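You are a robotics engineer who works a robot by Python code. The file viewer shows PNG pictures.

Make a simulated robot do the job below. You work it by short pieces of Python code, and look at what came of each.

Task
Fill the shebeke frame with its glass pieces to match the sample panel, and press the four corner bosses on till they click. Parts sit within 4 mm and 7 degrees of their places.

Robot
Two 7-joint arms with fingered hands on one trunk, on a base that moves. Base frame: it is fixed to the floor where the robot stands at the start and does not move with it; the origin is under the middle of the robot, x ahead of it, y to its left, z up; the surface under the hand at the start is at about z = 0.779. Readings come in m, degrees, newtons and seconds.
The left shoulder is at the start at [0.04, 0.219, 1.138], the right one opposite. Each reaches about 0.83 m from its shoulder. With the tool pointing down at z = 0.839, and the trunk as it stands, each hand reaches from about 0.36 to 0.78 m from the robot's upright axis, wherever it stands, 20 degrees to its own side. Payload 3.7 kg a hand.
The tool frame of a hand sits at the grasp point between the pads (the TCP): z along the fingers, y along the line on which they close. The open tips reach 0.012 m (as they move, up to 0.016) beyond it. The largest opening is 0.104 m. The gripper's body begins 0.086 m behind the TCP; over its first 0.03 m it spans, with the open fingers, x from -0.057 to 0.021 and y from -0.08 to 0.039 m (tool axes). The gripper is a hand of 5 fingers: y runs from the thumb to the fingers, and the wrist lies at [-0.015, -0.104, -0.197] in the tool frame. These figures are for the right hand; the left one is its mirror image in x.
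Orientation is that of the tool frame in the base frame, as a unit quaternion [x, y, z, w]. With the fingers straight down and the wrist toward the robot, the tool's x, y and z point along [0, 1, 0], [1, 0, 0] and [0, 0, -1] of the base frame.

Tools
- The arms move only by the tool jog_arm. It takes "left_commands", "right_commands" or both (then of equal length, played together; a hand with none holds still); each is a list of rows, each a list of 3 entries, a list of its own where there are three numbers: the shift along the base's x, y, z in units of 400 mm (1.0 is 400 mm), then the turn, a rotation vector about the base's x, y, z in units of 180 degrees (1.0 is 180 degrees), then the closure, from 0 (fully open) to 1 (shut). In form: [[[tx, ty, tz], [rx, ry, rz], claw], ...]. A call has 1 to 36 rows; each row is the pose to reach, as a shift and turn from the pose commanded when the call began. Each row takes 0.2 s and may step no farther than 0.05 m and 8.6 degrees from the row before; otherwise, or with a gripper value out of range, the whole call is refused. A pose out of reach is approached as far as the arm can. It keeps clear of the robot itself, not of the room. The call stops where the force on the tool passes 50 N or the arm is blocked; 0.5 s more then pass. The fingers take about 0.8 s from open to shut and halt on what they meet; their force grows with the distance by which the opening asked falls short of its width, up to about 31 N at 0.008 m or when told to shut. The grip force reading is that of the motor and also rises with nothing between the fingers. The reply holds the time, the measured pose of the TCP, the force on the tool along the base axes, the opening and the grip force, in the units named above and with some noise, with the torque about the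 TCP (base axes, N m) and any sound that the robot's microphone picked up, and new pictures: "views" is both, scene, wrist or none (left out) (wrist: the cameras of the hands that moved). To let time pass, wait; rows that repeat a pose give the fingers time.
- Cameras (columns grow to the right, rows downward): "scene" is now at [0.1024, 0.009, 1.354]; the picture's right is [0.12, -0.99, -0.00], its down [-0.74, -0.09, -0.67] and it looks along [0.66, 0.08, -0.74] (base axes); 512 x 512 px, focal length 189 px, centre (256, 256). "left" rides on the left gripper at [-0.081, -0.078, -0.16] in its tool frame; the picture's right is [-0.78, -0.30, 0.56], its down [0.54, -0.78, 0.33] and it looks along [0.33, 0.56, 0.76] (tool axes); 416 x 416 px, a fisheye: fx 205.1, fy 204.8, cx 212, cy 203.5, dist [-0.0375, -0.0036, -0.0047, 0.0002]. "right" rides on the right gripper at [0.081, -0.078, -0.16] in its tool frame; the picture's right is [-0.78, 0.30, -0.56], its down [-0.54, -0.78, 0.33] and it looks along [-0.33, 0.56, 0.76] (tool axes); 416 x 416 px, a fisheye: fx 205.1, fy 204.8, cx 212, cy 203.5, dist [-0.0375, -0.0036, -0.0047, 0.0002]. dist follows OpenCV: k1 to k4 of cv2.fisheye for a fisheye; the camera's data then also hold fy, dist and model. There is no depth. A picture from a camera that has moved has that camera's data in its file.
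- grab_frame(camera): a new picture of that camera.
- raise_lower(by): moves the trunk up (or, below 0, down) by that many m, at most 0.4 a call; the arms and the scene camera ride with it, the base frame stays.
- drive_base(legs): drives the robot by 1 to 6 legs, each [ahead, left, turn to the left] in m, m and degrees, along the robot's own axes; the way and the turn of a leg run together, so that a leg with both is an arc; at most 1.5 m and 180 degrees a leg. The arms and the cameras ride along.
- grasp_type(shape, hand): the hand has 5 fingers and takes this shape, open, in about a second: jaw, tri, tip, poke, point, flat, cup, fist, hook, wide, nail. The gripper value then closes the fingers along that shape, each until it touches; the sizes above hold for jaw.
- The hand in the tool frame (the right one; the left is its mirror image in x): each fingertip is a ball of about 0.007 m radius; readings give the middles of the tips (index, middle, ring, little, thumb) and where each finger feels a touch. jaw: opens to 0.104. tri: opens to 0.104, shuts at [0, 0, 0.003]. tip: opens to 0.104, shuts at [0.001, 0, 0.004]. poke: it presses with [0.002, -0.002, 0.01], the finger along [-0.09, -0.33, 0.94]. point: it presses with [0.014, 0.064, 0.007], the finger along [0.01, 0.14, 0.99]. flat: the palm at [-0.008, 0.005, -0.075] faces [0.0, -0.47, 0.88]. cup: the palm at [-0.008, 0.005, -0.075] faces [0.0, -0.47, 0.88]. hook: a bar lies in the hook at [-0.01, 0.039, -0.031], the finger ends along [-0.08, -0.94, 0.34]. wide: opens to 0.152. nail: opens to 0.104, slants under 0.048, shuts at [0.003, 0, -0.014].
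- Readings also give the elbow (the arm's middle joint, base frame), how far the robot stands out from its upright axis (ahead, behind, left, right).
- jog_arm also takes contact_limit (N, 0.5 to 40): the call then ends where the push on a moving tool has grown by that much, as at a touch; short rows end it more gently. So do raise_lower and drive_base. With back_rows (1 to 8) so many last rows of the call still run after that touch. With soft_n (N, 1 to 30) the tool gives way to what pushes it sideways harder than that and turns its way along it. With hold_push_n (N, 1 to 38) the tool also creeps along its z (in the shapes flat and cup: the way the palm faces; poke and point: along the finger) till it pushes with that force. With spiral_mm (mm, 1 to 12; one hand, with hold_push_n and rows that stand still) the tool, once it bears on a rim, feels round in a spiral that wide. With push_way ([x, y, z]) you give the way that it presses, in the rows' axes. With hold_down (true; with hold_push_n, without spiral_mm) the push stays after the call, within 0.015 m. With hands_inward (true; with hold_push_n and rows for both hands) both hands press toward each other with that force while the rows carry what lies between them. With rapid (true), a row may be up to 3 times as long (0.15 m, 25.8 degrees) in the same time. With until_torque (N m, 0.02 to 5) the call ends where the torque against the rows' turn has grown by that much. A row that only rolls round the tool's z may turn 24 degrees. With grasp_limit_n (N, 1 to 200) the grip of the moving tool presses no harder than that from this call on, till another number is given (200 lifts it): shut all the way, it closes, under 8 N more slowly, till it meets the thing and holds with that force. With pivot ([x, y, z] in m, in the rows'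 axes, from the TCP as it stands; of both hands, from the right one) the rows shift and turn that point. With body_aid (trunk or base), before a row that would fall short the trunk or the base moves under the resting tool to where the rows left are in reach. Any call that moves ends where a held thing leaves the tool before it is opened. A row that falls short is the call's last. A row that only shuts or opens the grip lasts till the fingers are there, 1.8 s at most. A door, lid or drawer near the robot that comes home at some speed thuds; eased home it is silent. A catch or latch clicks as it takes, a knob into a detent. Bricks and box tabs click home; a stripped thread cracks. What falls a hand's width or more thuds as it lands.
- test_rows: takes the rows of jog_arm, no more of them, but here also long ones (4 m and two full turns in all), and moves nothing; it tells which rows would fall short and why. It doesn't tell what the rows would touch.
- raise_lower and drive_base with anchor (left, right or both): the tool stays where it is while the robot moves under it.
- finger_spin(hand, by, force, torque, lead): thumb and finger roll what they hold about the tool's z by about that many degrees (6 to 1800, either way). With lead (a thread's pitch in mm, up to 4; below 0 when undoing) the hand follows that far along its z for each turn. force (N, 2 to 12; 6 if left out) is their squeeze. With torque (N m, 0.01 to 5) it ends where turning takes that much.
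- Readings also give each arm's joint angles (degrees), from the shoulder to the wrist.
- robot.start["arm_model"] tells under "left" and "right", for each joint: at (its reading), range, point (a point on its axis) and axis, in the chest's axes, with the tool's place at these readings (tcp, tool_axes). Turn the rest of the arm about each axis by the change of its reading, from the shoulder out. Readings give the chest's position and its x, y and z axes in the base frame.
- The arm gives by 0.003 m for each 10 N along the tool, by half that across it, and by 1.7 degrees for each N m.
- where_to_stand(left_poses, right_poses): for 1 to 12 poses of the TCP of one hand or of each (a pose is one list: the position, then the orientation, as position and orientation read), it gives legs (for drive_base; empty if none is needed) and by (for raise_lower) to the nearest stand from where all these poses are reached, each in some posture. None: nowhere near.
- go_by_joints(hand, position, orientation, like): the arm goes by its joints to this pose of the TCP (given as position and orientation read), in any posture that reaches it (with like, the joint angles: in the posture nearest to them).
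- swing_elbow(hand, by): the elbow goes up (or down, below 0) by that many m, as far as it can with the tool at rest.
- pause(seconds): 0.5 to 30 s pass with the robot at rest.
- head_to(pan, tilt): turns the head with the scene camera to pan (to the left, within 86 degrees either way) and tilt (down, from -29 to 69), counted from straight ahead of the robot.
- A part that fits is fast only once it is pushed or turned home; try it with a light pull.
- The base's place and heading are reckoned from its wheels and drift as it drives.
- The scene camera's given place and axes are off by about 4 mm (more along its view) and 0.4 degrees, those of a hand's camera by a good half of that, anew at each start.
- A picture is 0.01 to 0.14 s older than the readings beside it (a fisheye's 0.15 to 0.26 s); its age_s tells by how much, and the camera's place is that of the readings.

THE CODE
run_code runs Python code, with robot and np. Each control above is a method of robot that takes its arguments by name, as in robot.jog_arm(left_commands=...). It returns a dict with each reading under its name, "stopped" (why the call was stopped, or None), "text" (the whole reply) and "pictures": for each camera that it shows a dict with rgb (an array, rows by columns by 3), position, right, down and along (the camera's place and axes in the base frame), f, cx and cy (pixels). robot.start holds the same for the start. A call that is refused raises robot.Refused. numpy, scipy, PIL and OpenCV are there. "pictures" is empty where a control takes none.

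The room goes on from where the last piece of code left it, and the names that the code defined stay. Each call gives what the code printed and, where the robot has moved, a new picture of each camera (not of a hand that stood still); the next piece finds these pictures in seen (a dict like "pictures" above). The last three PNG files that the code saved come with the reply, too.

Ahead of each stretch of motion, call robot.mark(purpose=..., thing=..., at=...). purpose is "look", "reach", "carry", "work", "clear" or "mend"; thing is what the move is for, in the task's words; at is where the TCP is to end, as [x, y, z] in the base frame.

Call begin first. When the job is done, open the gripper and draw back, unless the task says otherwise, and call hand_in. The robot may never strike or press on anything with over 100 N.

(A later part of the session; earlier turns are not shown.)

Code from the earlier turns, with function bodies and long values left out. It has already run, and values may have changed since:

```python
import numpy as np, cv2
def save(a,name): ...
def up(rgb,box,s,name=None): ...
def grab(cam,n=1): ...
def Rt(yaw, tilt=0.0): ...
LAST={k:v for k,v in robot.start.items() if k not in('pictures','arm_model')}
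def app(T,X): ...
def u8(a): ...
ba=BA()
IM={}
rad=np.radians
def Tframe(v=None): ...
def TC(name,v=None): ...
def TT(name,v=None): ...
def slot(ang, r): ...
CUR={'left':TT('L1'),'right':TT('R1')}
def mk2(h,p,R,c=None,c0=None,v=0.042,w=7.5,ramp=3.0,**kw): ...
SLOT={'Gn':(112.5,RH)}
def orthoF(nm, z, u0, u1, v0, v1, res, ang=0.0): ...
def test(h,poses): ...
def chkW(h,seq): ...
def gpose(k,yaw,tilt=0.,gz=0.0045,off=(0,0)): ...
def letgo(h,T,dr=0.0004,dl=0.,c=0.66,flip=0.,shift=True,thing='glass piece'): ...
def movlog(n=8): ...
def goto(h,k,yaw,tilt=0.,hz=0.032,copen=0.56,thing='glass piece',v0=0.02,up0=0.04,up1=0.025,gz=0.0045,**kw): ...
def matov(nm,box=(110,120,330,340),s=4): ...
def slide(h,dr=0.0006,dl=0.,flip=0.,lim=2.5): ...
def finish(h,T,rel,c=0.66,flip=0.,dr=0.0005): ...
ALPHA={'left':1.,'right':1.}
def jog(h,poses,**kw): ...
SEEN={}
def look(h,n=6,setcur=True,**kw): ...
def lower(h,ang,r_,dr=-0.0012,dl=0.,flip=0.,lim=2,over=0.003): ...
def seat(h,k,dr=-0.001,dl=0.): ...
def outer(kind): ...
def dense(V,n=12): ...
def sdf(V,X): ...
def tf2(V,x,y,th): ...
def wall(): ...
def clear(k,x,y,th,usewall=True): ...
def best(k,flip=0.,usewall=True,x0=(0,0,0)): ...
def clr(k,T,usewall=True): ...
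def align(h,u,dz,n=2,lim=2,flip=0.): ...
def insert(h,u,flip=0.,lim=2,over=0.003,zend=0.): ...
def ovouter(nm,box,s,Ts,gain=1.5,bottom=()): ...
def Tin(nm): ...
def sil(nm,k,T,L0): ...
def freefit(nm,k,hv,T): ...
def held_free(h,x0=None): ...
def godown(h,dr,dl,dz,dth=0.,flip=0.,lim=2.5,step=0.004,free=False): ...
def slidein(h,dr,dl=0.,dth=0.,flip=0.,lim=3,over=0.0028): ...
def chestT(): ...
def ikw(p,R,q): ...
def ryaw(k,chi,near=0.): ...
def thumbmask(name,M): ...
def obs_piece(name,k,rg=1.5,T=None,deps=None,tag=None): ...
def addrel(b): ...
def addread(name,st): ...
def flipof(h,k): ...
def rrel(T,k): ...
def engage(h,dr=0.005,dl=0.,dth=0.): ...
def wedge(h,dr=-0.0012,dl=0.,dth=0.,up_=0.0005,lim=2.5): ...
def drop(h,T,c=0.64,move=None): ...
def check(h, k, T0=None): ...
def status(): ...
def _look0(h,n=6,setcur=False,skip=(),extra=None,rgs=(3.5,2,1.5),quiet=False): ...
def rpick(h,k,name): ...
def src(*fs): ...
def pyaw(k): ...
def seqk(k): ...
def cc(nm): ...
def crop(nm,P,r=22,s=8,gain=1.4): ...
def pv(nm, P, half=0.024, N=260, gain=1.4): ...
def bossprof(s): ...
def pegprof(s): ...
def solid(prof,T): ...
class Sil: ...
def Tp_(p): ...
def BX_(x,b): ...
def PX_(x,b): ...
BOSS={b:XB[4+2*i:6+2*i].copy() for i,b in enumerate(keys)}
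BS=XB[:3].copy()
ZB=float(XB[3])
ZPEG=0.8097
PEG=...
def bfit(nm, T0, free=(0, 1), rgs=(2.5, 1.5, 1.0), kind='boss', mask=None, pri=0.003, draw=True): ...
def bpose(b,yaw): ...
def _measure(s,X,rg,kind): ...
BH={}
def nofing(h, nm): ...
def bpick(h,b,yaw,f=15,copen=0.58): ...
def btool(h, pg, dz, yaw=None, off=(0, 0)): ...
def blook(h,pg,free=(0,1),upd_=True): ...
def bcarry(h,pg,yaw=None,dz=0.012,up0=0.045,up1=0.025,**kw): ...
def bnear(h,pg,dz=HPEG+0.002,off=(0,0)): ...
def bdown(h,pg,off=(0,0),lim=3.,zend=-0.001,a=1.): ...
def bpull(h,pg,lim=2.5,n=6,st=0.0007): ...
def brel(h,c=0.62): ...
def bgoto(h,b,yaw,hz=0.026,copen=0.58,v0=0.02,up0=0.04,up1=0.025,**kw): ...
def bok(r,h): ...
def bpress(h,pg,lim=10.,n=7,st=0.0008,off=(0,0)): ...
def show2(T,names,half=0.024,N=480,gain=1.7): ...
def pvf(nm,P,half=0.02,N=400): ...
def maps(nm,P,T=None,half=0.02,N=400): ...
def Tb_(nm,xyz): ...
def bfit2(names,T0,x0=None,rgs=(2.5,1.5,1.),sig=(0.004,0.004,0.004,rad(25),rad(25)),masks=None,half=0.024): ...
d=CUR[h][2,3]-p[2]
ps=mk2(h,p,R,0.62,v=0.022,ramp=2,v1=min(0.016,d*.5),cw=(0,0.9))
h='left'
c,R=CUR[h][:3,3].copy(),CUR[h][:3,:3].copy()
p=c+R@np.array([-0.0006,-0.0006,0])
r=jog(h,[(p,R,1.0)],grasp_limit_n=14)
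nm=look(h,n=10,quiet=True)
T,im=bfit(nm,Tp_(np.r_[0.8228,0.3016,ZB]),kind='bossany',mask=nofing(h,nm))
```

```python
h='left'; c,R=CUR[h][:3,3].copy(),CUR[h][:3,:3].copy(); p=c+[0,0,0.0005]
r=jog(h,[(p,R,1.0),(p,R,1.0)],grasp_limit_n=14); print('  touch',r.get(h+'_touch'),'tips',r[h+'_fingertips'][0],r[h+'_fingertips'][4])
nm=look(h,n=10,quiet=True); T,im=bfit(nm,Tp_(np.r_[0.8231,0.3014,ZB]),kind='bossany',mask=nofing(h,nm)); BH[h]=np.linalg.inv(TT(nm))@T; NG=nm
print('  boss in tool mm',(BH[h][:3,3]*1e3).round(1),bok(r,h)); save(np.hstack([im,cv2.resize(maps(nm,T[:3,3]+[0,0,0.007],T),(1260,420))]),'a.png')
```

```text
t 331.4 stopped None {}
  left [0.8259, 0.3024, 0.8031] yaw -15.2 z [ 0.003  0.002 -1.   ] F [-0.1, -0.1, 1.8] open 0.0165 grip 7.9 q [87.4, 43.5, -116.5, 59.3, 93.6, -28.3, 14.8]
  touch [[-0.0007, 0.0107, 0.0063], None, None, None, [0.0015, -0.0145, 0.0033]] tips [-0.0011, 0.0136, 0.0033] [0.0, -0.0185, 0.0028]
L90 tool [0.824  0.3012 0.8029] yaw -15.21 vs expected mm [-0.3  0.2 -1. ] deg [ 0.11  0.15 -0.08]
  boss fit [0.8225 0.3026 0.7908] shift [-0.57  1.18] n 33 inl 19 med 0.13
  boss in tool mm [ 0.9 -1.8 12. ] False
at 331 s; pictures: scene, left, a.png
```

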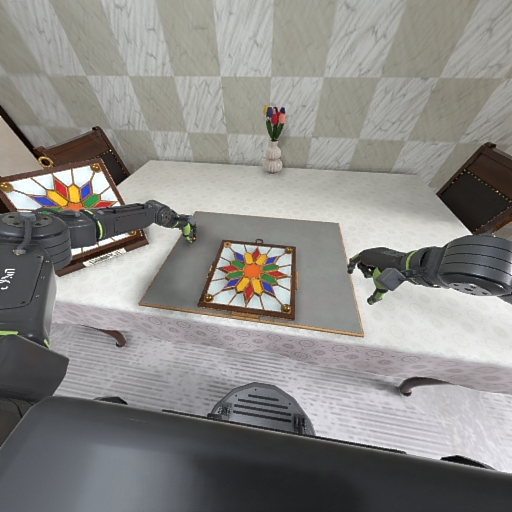

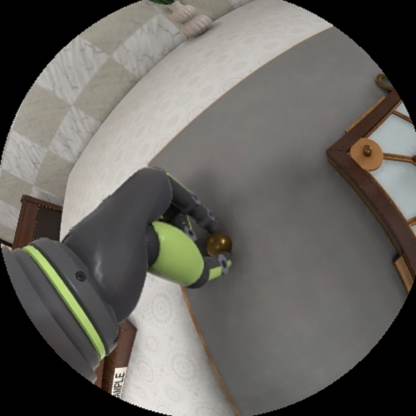

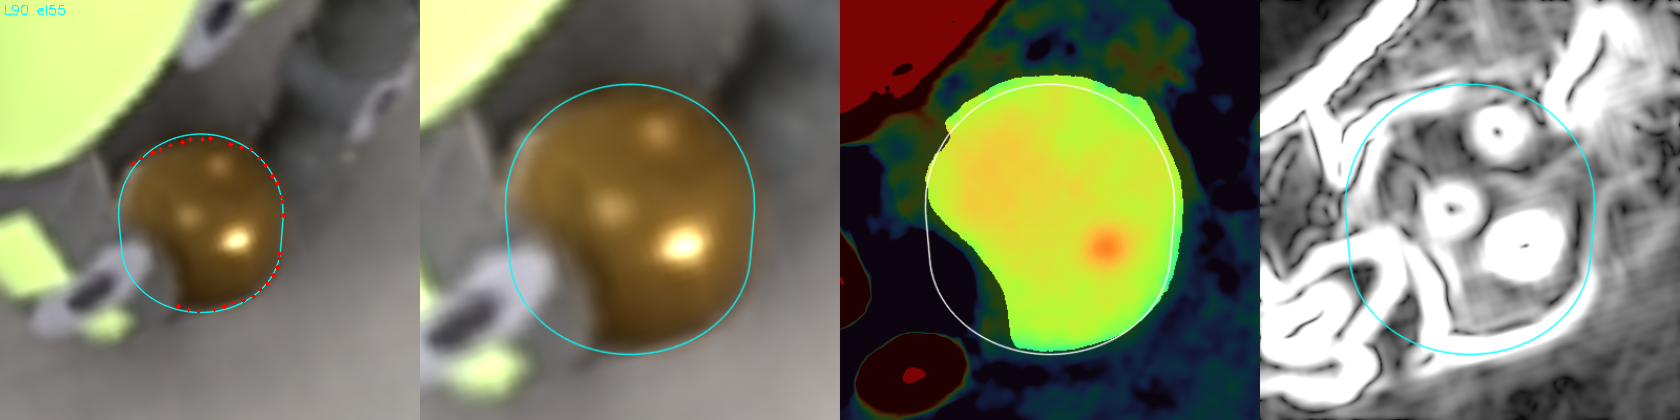

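```python
BH0=BH['left'].copy()
nm,T,im=bcarry('left','FL',dz=0.0135,up0=0.05)
if nm:
    print(LAST['left_fingertips'][0],LAST['left_fingertips'][4]); save(np.hstack([im,cv2.resize(maps(nm,T[:3,3]+[0,0,0.007],T),(1260,420))]),'a.png')
    box=(190,215,255,280); save(np.hstack([u8(up(IM[n]['rgb'],box,8)*2.0) for n in (NG,nm)]),'b.png')
```

```text
t 334.1 stopped None {}
  left [0.7738, 0.1479, 0.8354] yaw -15.2 z [ 0.003  0.002 -1.   ] F [-0.1, -0.8, 0.4] open 0.0179 grip 6.3 q [96.8, 34.5, -122.1, 80.7, 64.8, -37.7, 60.4]
  touch [[0.0007, 0.0105, 0.0046], None, None, None, [-0.0003, -0.0145, 0.0038]]
   Bl shifted by [0.52 0.35 0.09] n 141
L91 tool [0.771  0.1478 0.8351] yaw -15.24 vs expected mm [-0.3 -1.2 -0.1] deg [-0.03 -0.03 -0.06]
  boss fit [0.7696 0.1494 0.8231] shift [0.03 0.25] n 17 inl 16 med 0.13
  boss vs peg mm [-0.23 -0.92 13.36] in tool [ 1.17 -1.87 12.05] axis [-0.001  0.     1.   ]
[0.0, 0.0144, 0.0044] [-0.0005, -0.0184, 0.0031]
at 334 s; pictures: scene, left, a.png, b.png
```

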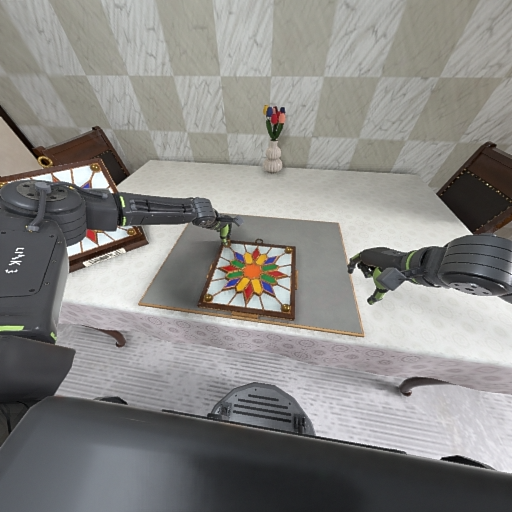

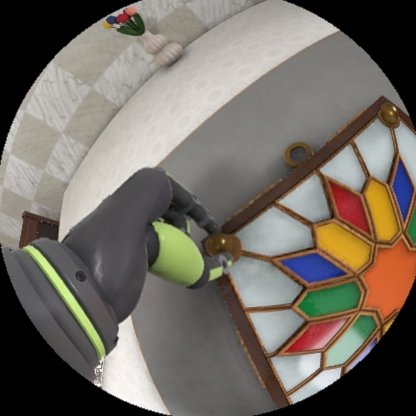

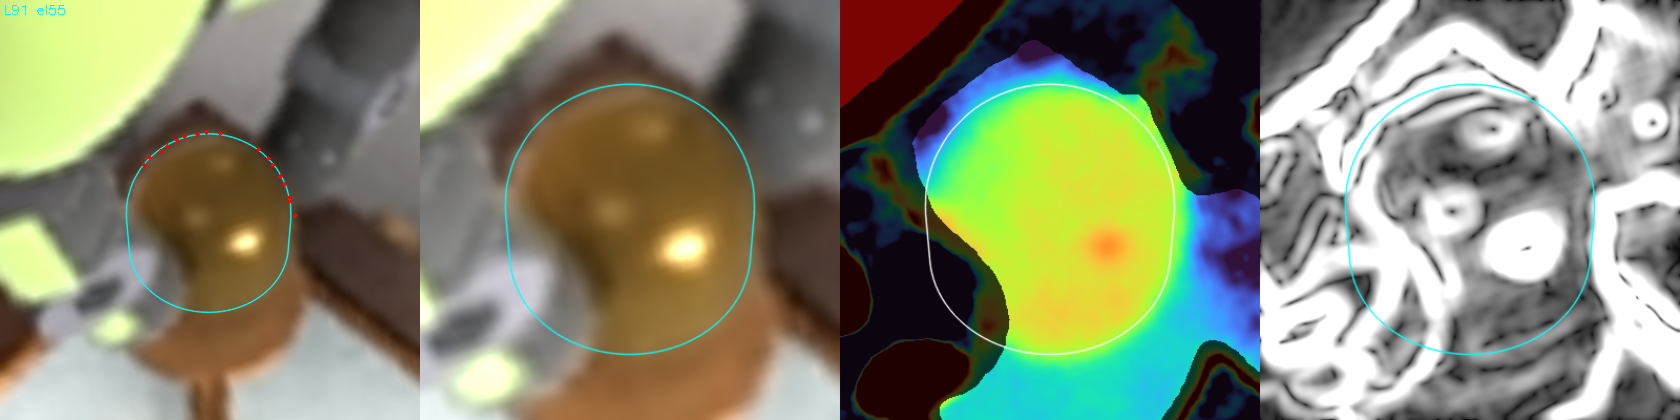

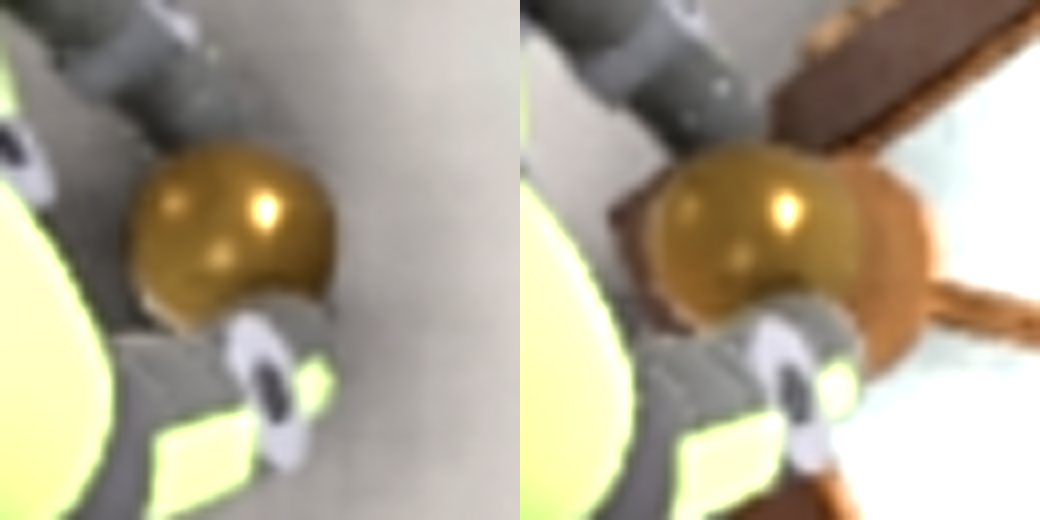

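```python
h='left'; BH[h][:3,3]=(BH[h][:3,3]+BH0[:3,3])/2
CUR[h][:3,3]+=0.7*(SEEN[h][:3,3]-CUR[h][:3,3])
p,R=btool(h,'FL',0.0095); c=CUR[h][:3,3].copy()
r=jog(h,[(np.r_[p[:2],c[2]+(p[2]-c[2])*0.4],R,1.0),(p,R,1.0)]); print(r.get('left_touch'))
nm,T,im=blook(h,'FL',upd_=False); print('by hold',(((TT(nm)@BH[h])[:3,3]-np.r_[PEG['FL'],ZPEG])*1e3).round(2)); save(np.hstack([im,cv2.resize(maps(nm,T[:3,3]+[0,0,0.007],TT(nm)@BH[h]),(1260,420))]),'a.png')
```

```text
t 334.7 stopped None {}
  left [0.7734, 0.1493, 0.8314] yaw -15.2 z [ 0.003  0.002 -1.   ] F [-0.6, 0.4, 0.1] open 0.0179 grip 6.2 q [96.2, 34.4, -122.1, 80.2, 64.5, -37.2, 60.4]
[[0.0004, 0.0095, 0.0035], None, None, None, [-0.0005, -0.0143, 0.0039]]
L92 tool [0.7722 0.1489 0.8319] yaw -15.20 vs expected mm [0.9 0.1 0.6] deg [-0.05 -0.07  0.01]
  boss fit [0.7708 0.1505 0.8198] shift [0.11 0.11] n 19 inl 18 med 0.12
  boss vs peg mm [ 1.02  0.15 10.13] in tool [ 1.18 -1.78 12.05] axis [-0.001  0.001  1.   ]
by hold [ 0.91  0.05 10.13]
at 335 s; pictures: scene, left, a.png
```

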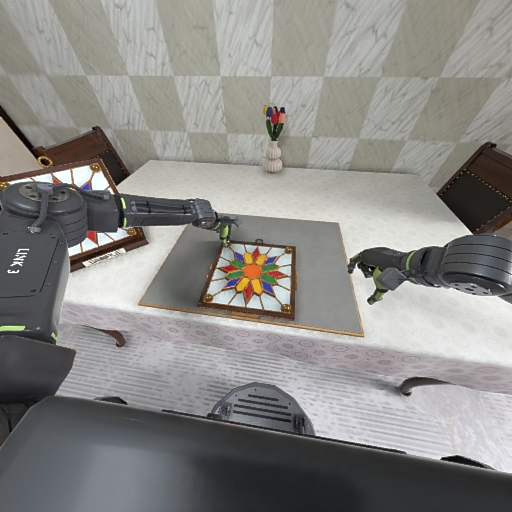

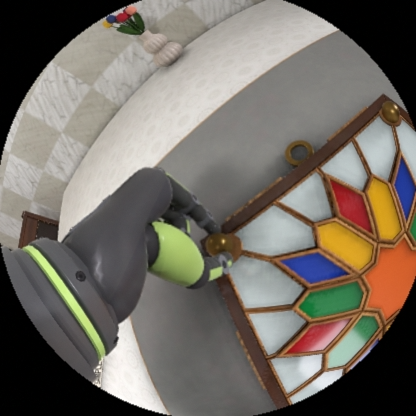

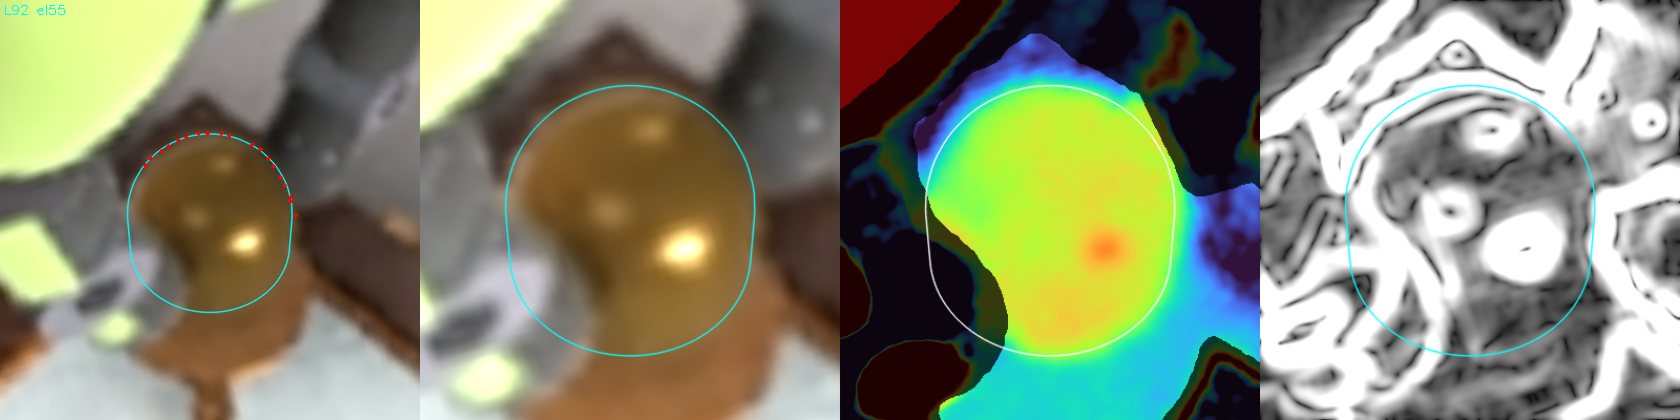

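```python
h='left'; CUR[h][:3,3]=SEEN[h][:3,3]; p,R=btool(h,'FL',0,off=(-0.0001,0)); z=CUR[h][2,3]-0.0003; ps=[]
while z>p[2]-0.0002: ps.append((np.r_[p[:2],z],R,1.0)); z-=0.0007 if len(ps)<3 else 0.001
robot.mark(purpose='carry',thing='corner boss',at=[float(x) for x in p])
r=jog(h,ps,contact_limit=2.2); print(len(ps),'touch',r.get('left_touch'),r.get('heard'))
nm,T,im=blook(h,'FL',upd_=False); print('by hold',(((TT(nm)@BH[h])[:3,3]-np.r_[PEG['FL'],ZPEG])*1e3).round(2)); save(np.hstack([im,cv2.resize(maps(nm,T[:3,3]+[0,0,0.007],TT(nm)@BH[h]),(1260,420))]),'a.png')
```

```text
t 337.1 stopped None {}
  left [0.7725, 0.1495, 0.8233] yaw -15.2 z [ 0.003  0.002 -1.   ] F [-0.7, 0.0, 0.9] open 0.0179 grip 6.5 q [95.1, 33.9, -122.7, 79.6, 63.1, -36.2, 61.9]
11 touch [[0.0016, 0.0101, 0.0038], None, None, None, [-0.0003, -0.0135, 0.0044]] None
L93 tool [0.7709 0.1491 0.8228] yaw -15.20 vs expected mm [-0.3  0.3  0.6] deg [-0.02 -0.04  0.  ]
  boss fit [0.7695 0.1508 0.8107] shift [0.12 0.16] n 28 inl 24 med 0.14
  boss vs peg mm [-0.25  0.45  1.04] in tool [ 1.23 -1.79 12.05] axis [-0.001  0.     1.   ]
by hold [-0.37  0.29  1.04]
at 337 s; pictures: scene, left, a.png
```

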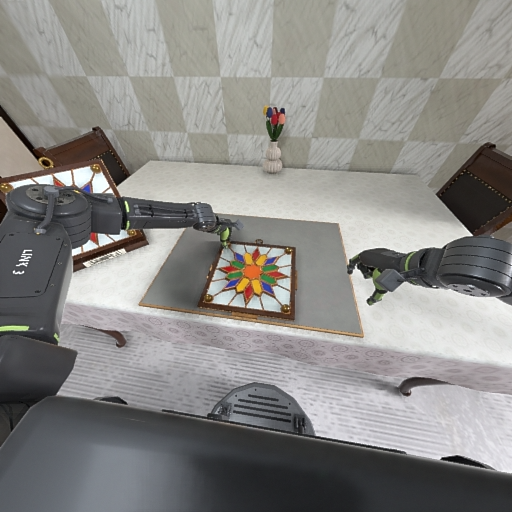

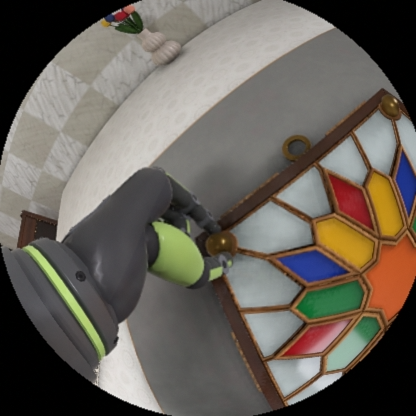

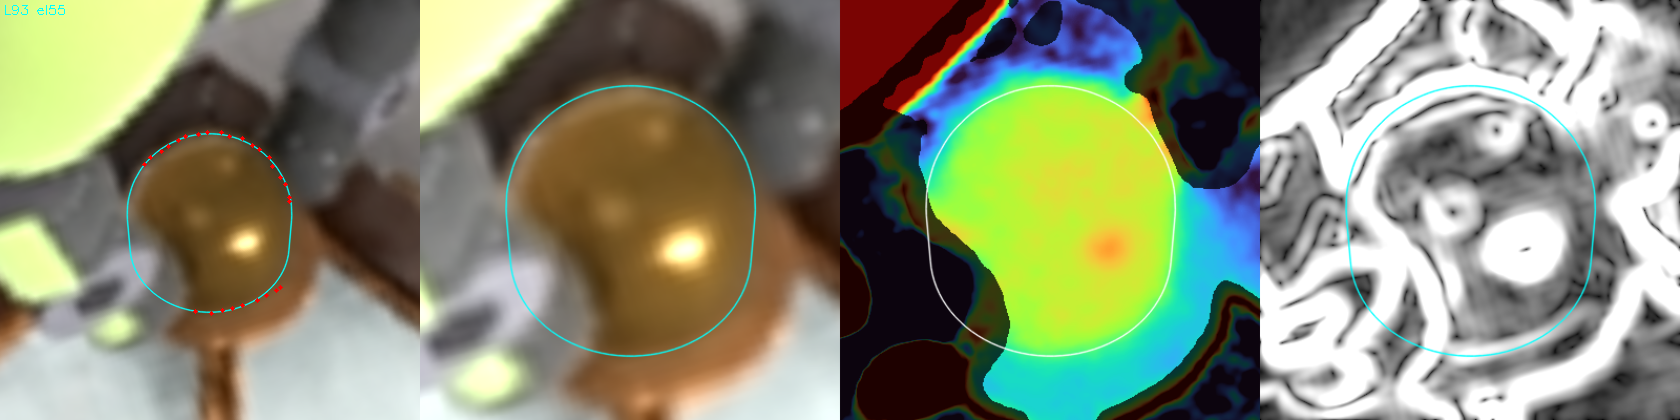

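```python
r,nm,T,im=bpress('left','FL',lim=11.,n=7,st=0.0008); save(im,'a.png'); print(r['left_fingertips'][0],r['left_fingertips'][4])
```

```text
t 338.8 stopped None {'heard': 'snap'}
  left [0.7732, 0.1482, 0.8214] yaw -15.0 z [ 0.013 -0.    -1.   ] F [-2.5, 0.9, 9.6] open 0.0172 grip 14.1 q [94.5, 33.7, -122.5, 79.0, 62.3, -35.8, 62.4]
  touch [[-0.0007, 0.0121, 0.0081], None, None, None, [0.0005, -0.0153, 0.0041]] heard snap
L94 tool [0.7713 0.1485 0.8205] yaw -15.08 vs expected mm [ 0.3 -0.5  3.5] deg [-0.16 -0.38  0.13]
  boss fit [0.7698 0.1504 0.809 ] shift [-0.73] n 28 inl 16 med 0.26
[0.0, 0.0127, 0.0042] [-0.0005, -0.0184, 0.0031]
at 339 s; pictures: scene, a.png
```

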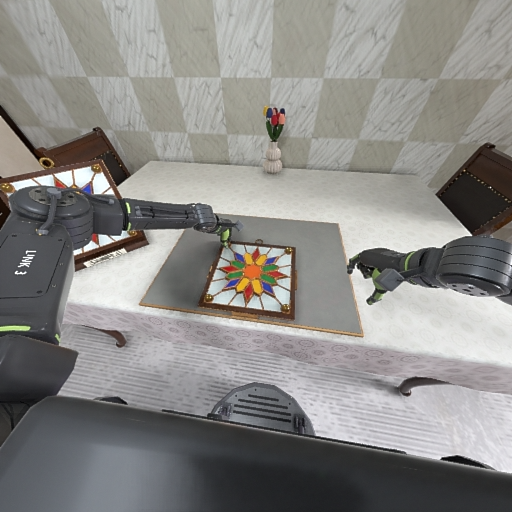

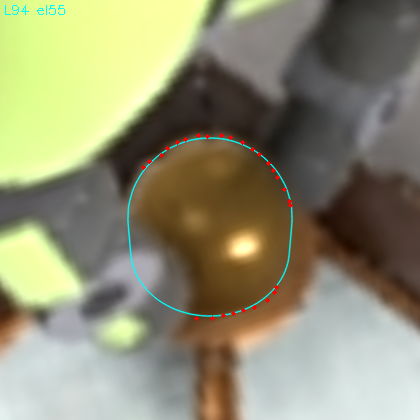

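```python
r,nm,T,im=bpull('left','FL',lim=12.5,n=9,st=0.0008); save(im,'a.png')
```

```text
t 339.6 stopped stopped in row 1 (left hand): the force on the tool changed by as much as w {}
  left [0.773, 0.1479, 0.8219] yaw -15.1 z [ 0.004  0.001 -1.   ] F [-0.1, -0.7, 0.5] open 0.0161 grip 14.2 q [94.7, 33.8, -122.4, 79.3, 63.0, -36.2, 61.7]
  before [-2.5, 0.9, 9.6] touch [[0.0005, 0.0104, 0.0039], None, None, None, [0.0005, -0.0136, 0.0034]] None
L95 tool [0.7714 0.1483 0.8209] yaw -15.17 vs expected mm [ 0.2 -0.4  0.6] deg [ 0.11  0.32 -0.06]
  boss fit [0.7698 0.1504 0.8092] shift [-0.5] n 28 inl 16 med 0.25
at 340 s; pictures: scene, right, a.png
```

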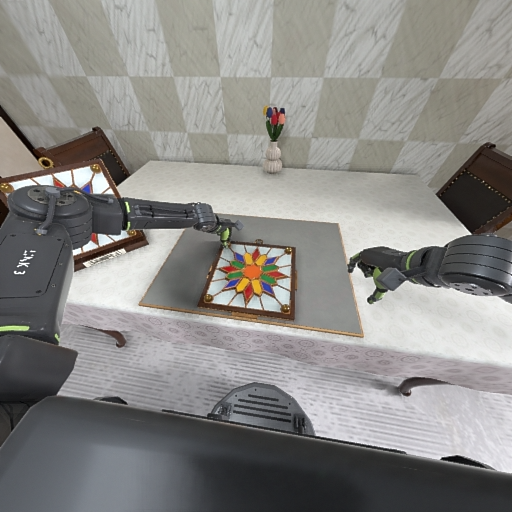

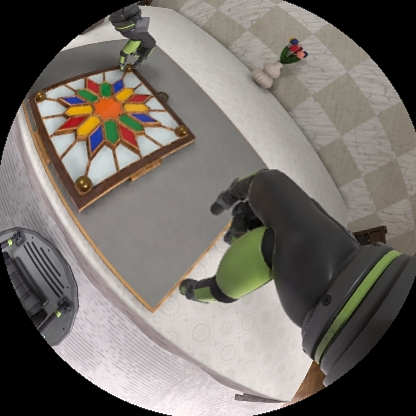

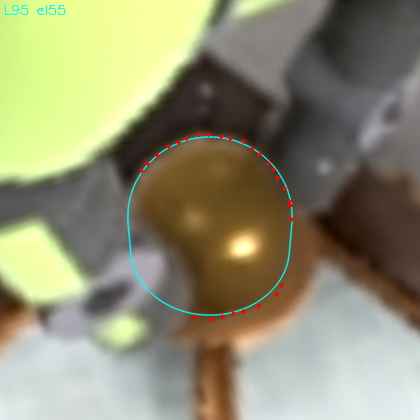

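```python
r,nm,T,im=bpull('left','FL',lim=3.,n=6,st=0.0007); save(im,'a.png')
```

```text
t 341.3 stopped stopped in row 6 (left hand): the force on the tool changed by as much as w {}
  left [0.7732, 0.1485, 0.8223] yaw -15.0 z [ 0.004  0.001 -1.   ] F [0.8, 0.3, -1.2] open 0.0172 grip 12.7 q [94.8, 34.0, -122.2, 79.6, 62.9, -36.4, 61.7]
  before [-0.1, -0.7, 0.5] touch [[-0.0006, 0.01, 0.0037], None, None, None, [-0.0005, -0.0143, 0.0037]] None
L96 tool [0.7709 0.1485 0.8215] yaw -15.16 vs expected mm [-0.5  0.2 -3.6] deg [-0.01 -0.03  0.02]
  boss fit [0.7698 0.1504 0.809 ] shift [-0.72] n 26 inl 12 med 0.38
at 341 s; pictures: scene, a.png
```

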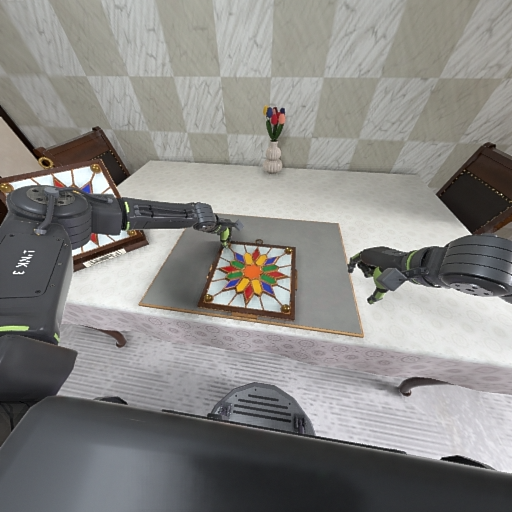

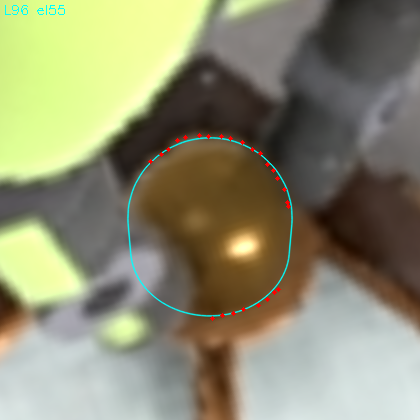

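```python
h='left'; p=np.array([0.63,0.28,0.94]); R=Rt(-10,0)
ps=mk2(h,p,R,0.3,c0=0.62,v0=0.025,up0=0.04,up1=0.); tx=test(h,ps); print(tx)
if tx.startswith('every'):
    r=brel(h); robot.mark(purpose='clear',thing='corner boss',at=[float(x) for x in p]); jog(h,ps); ALPHA[h]=1.
    nl=look('left',n=12); ALPHA['right']=1.; nr=look('right',n=12,rgs=(6,3.5,2,1.5)); status()
    save(np.hstack([u8(orthoF(n,0.816,-0.17,0.17,-0.17,0.17,0.0005,0.)*1.2) for n in (nl,nr)]),'a.png')
```

```text
every row is in reach
t 342.8 stopped None {}
  left [0.773, 0.1487, 0.8228] yaw -15.1 z [ 0.004  0.001 -1.   ] F [0.9, 0.0, 0.7] open 0.0414 grip 0.0 q [94.8, 34.1, -122.2, 79.6, 62.9, -36.4, 61.7]
  touch None None
t 346.0 stopped None {}
  left [0.6315, 0.2822, 0.9339] yaw -10.1 z [-0.    -0.003 -1.   ] F [0.7, 0.3, 0.1] open 0.0715 grip 0.1 q [114.9, 72.9, -121.2, 121.3, 61.3, -56.5, 57.7]
L97 tool [0.6305 0.2819 0.9329] yaw -10.14 vs expected mm [ 0.5  1.9 -7.1] deg [-0.07  0.05 -0.14]
    {'frame': (939, 0.1), 's_Bn#1': (85, 0.12)} read [-0.4  1.1  1.4]
R87 tool [ 0.4726 -0.2085  0.9559] yaw 10.23 vs expected mm [ 2.5  1.2 16. ] deg [ 0.   -0.77  0.11]
    {'frame': (835, 0.14)} read [-1.6  0.7  0.2]
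placed {'Gn': [0.84, -0.41, 0.26], 'Yl': [0.04, 0.46, -0.1], 'Gl': [1.07, -0.29, 0.73], 'Gf': [0.75, -0.53, 0.01], 'Yf1': [1.14, -0.06, 0.25], 'Yf2': [0.37, 0.18, 0.02], 'Yr': [0.8, 0.25, 0.02], 'Gr': [0.8, 0.24, 0.06], 'Rfl': [0.51, -0.08, 0.23], 'Bf': [-0.7, -0.36, 1.02], 'Bl': [0.43, -0.14, -0.03], 'Rf': [-0.13, 0.0, 0.33], 'Br': [0.36, 0.01, -0.18], 'Rr': [0.19, 0.08, 0.87], 'Rl': [-0.16, 0.44, -0.1], 'Bn': [0.55, -0.15, 0.6]} dzp [0.0083]
at 346 s; pictures: scene, left, a.png
```

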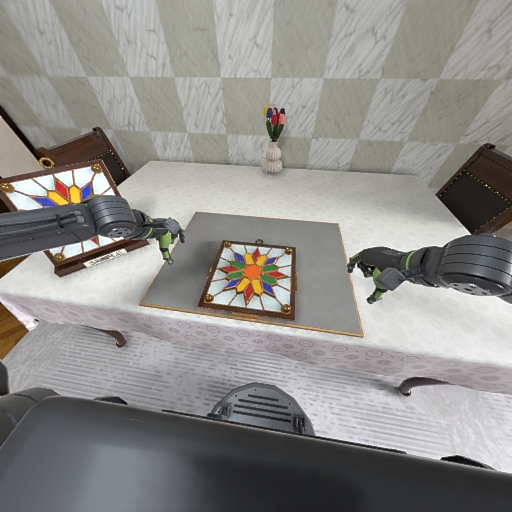

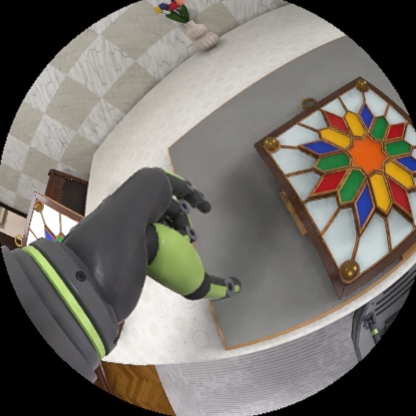

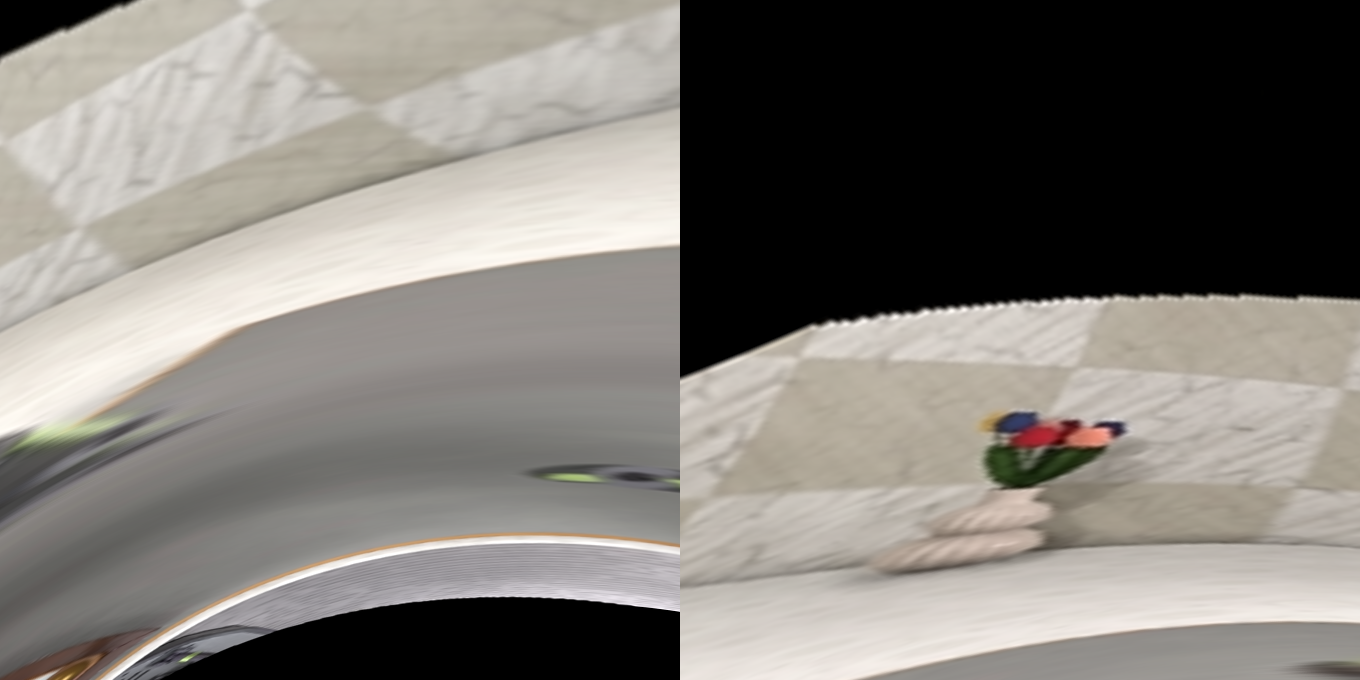

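```python
dz=float(ba.v['dzp'][0])
O={n:u8(orthoF(n,dz,-0.16,0.16,-0.16,0.16,0.0005,0.)*1.25) for n in (nl,nr,'L84','L96','R64','L64')}
save(np.vstack([np.hstack([O[nl],O[nr]]),np.hstack([O['L84'],O['L96']])]),'a.png')
save(np.hstack([u8(up(IM['L59']['rgb'],(35,15,175,175),5)*1.1),u8(up(grab('scene',8)['rgb'],(195,225,307,353-0),6.25)*1.1)[:800]]),'b.png')
```

```text
at 346 s; pictures: a.png, b.png
```

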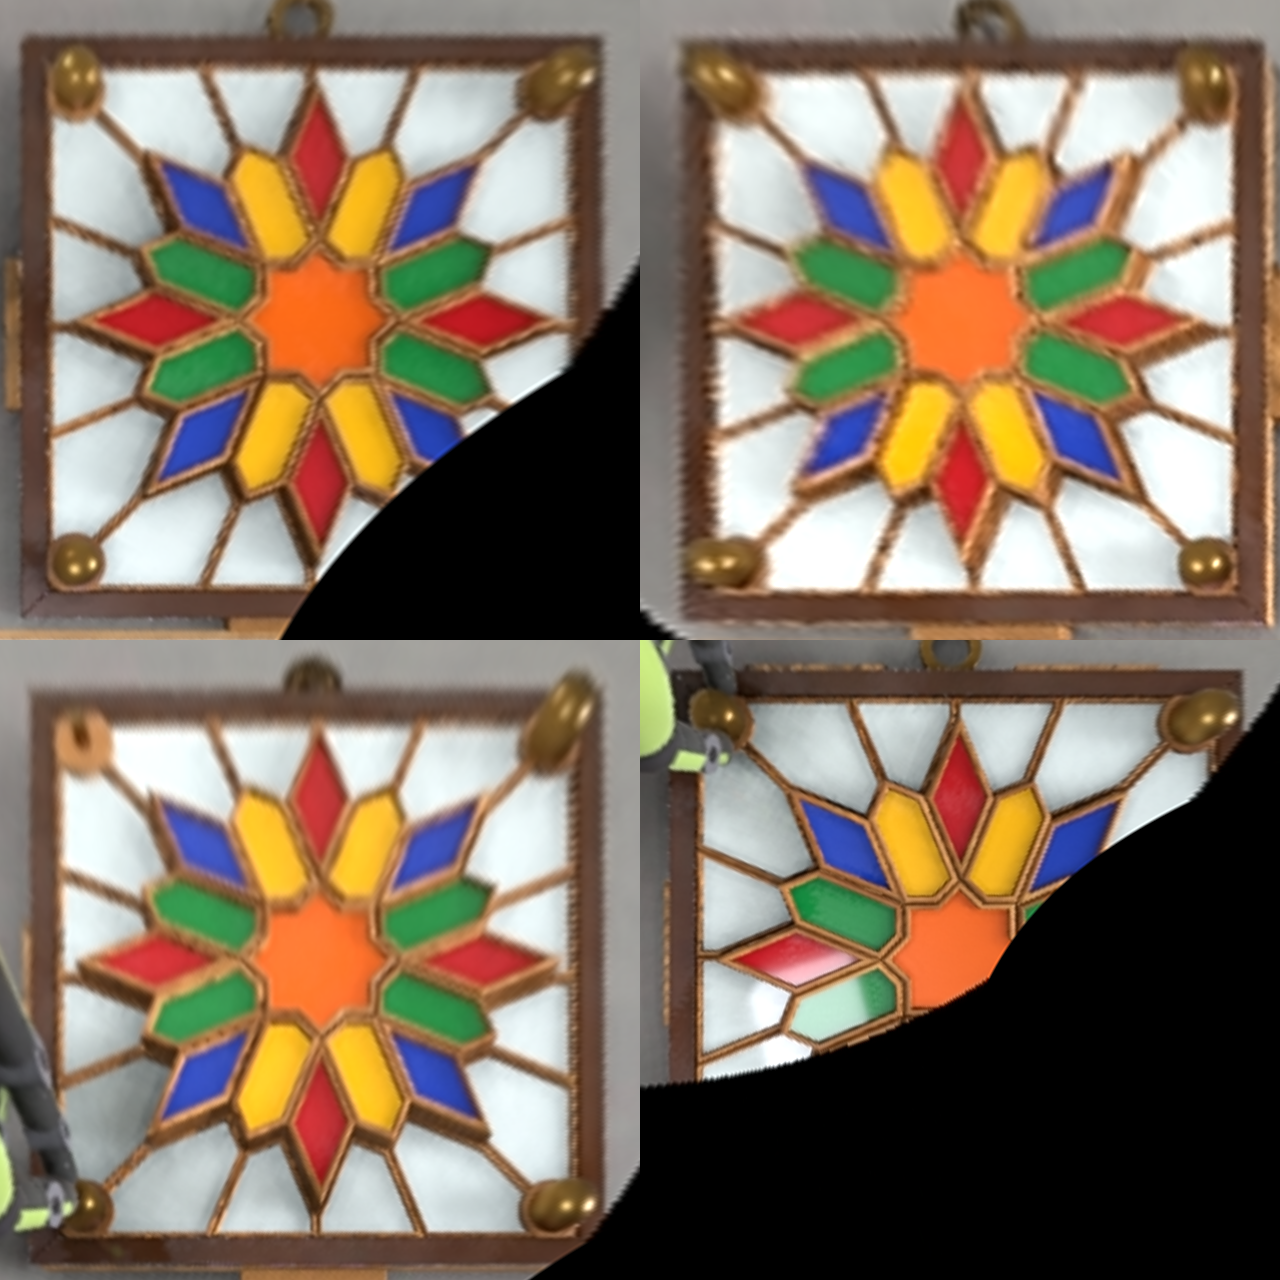

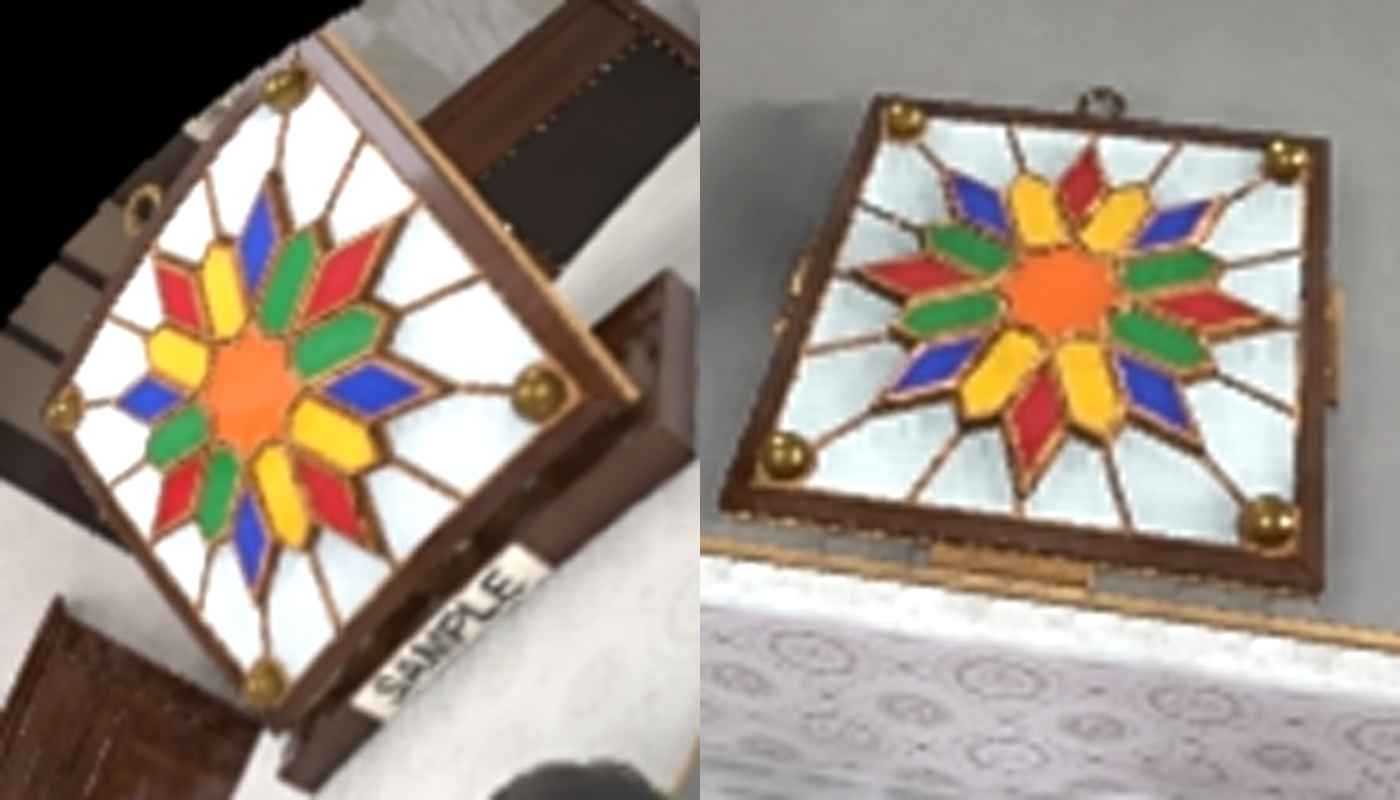

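```python
from scipy import ndimage as ndi
Tfr=Tframe()
def cent(n,k):
    F=orthoF(n,dz-0.0015,-0.16,0.16,-0.16,0.16,0.0005,0.).astype(np.float32); a,r_=SLOT[k]; x,y=r_*np.cos(rad(a)),r_*np.sin(rad(a))
    u,v=(0.16-y)/0.0005-.5,(0.16-x)/0.0005-.5; c0=np.median(F[int(v)-6:int(v)+7,int(u)-6:int(u)+7].reshape(-1,3),0)
    ch=lambda C:C/(C.sum(-1,keepdims=True)+1e-3); d=np.linalg.norm(ch(F)-ch(c0),axis=-1); wood=np.linalg.norm(ch(np.array([185,125,75.]))-ch(c0))
    m=ndi.binary_opening(d<0.42*wood,iterations=4); lab,_=ndi.label(m); l=lab[int(v),int(u)]
    if l==0: return None
    mm=lab==l; vv,uu=ndi.center_of_mass(mm)
    if (F.sum(2)[ndi.binary_dilation(mm,iterations=6)]<5).any(): return None
    return app(Tfr,np.array([[0.16-(vv+.5)*0.0005,0.16-(uu+.5)*0.0005,dz-0.0015]]))[0]
for k in SLOT:
    A=[];B=[]
    for n in (nl,nr,'L84'):
        P=cent(n,k)
        if P is None: continue
        o=TC(n)[:3,3]; d=(P-o)/np.linalg.norm(P-o); M=np.eye(3)-np.outer(d,d); A.append(M);B.append(M@o)
    if len(A)<2: print(k,'-'); continue
    P=np.linalg.lstsq(np.vstack(A),np.concatenate(B),rcond=None)[0]; print(k,len(A),((P-slot(*SLOT[k])[0])*1e3).round(1))
ims=[]
for n,pg in ((nl,'NL'),(nl,'FL'),(nr,'NR'),(nr,'FR')):
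    im,topx=pv(n,np.r_[PEG[pg],0.817],0.024,300,1.4); H=cv2.convexHull(topx(solid(bossprof(BS),Tp_(np.r_[PEG[pg],0.8087]))).astype(np.float32)); cv2.polylines(im,[np.round(H*16).astype(np.int32)],True,(0,255,255),1,cv2.LINE_AA,4); ims.append(im)
save(np.hstack(ims),'a.png'); print(LAST['left_position'],LAST['right_position'],LAST['left_opening'],LAST['right_opening'])
```

```text
Gn 3 [ 0.1  1.1 -1.2]
Yl 3 [-2.1  0.2  0.3]
Gl 3 [-0.3 -1.4 -0.6]
Gf 3 [-1.1 -0.6 -0.7]
Yf1 3 [-0.1 -0.1  0.2]
star 3 [ 0.4 -0.3  0. ]
Yf2 3 [-1.9 -1.  -0.3]
Yr 3 [ 0.4 -0.1 -0.2]
Gr 3 [ 0.4  0.9 -0.9]
Bf 3 [-0.8  0.6 -0.8]
Rf 3 [ 0.  -0.2 -0.9]
Br 2 [-0.6 -0.5 -0.8]
Rr 3 [-0.7 -0.   0.2]
Rfl 3 [ 0.3 -0.3 -0.8]
Bl 3 [ 0.7  0.4 -1.1]
Bn 3 [-0.3  0.8 -0.8]
Rl 3 [ 0.5 -0.8 -0.6]
[0.6315, 0.2822, 0.9339] [0.4743, -0.2075, 0.9554] 0.0715 0.0694
at 346 s; pictures: a.png
```

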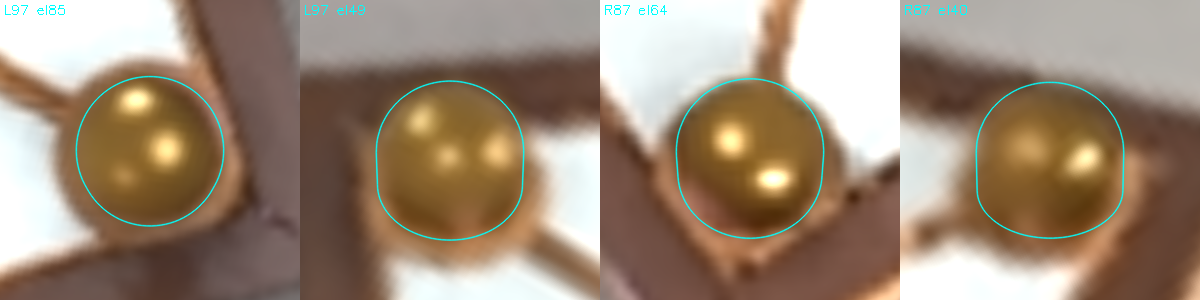

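Request:
hand_in()

```text
Handed in.
```

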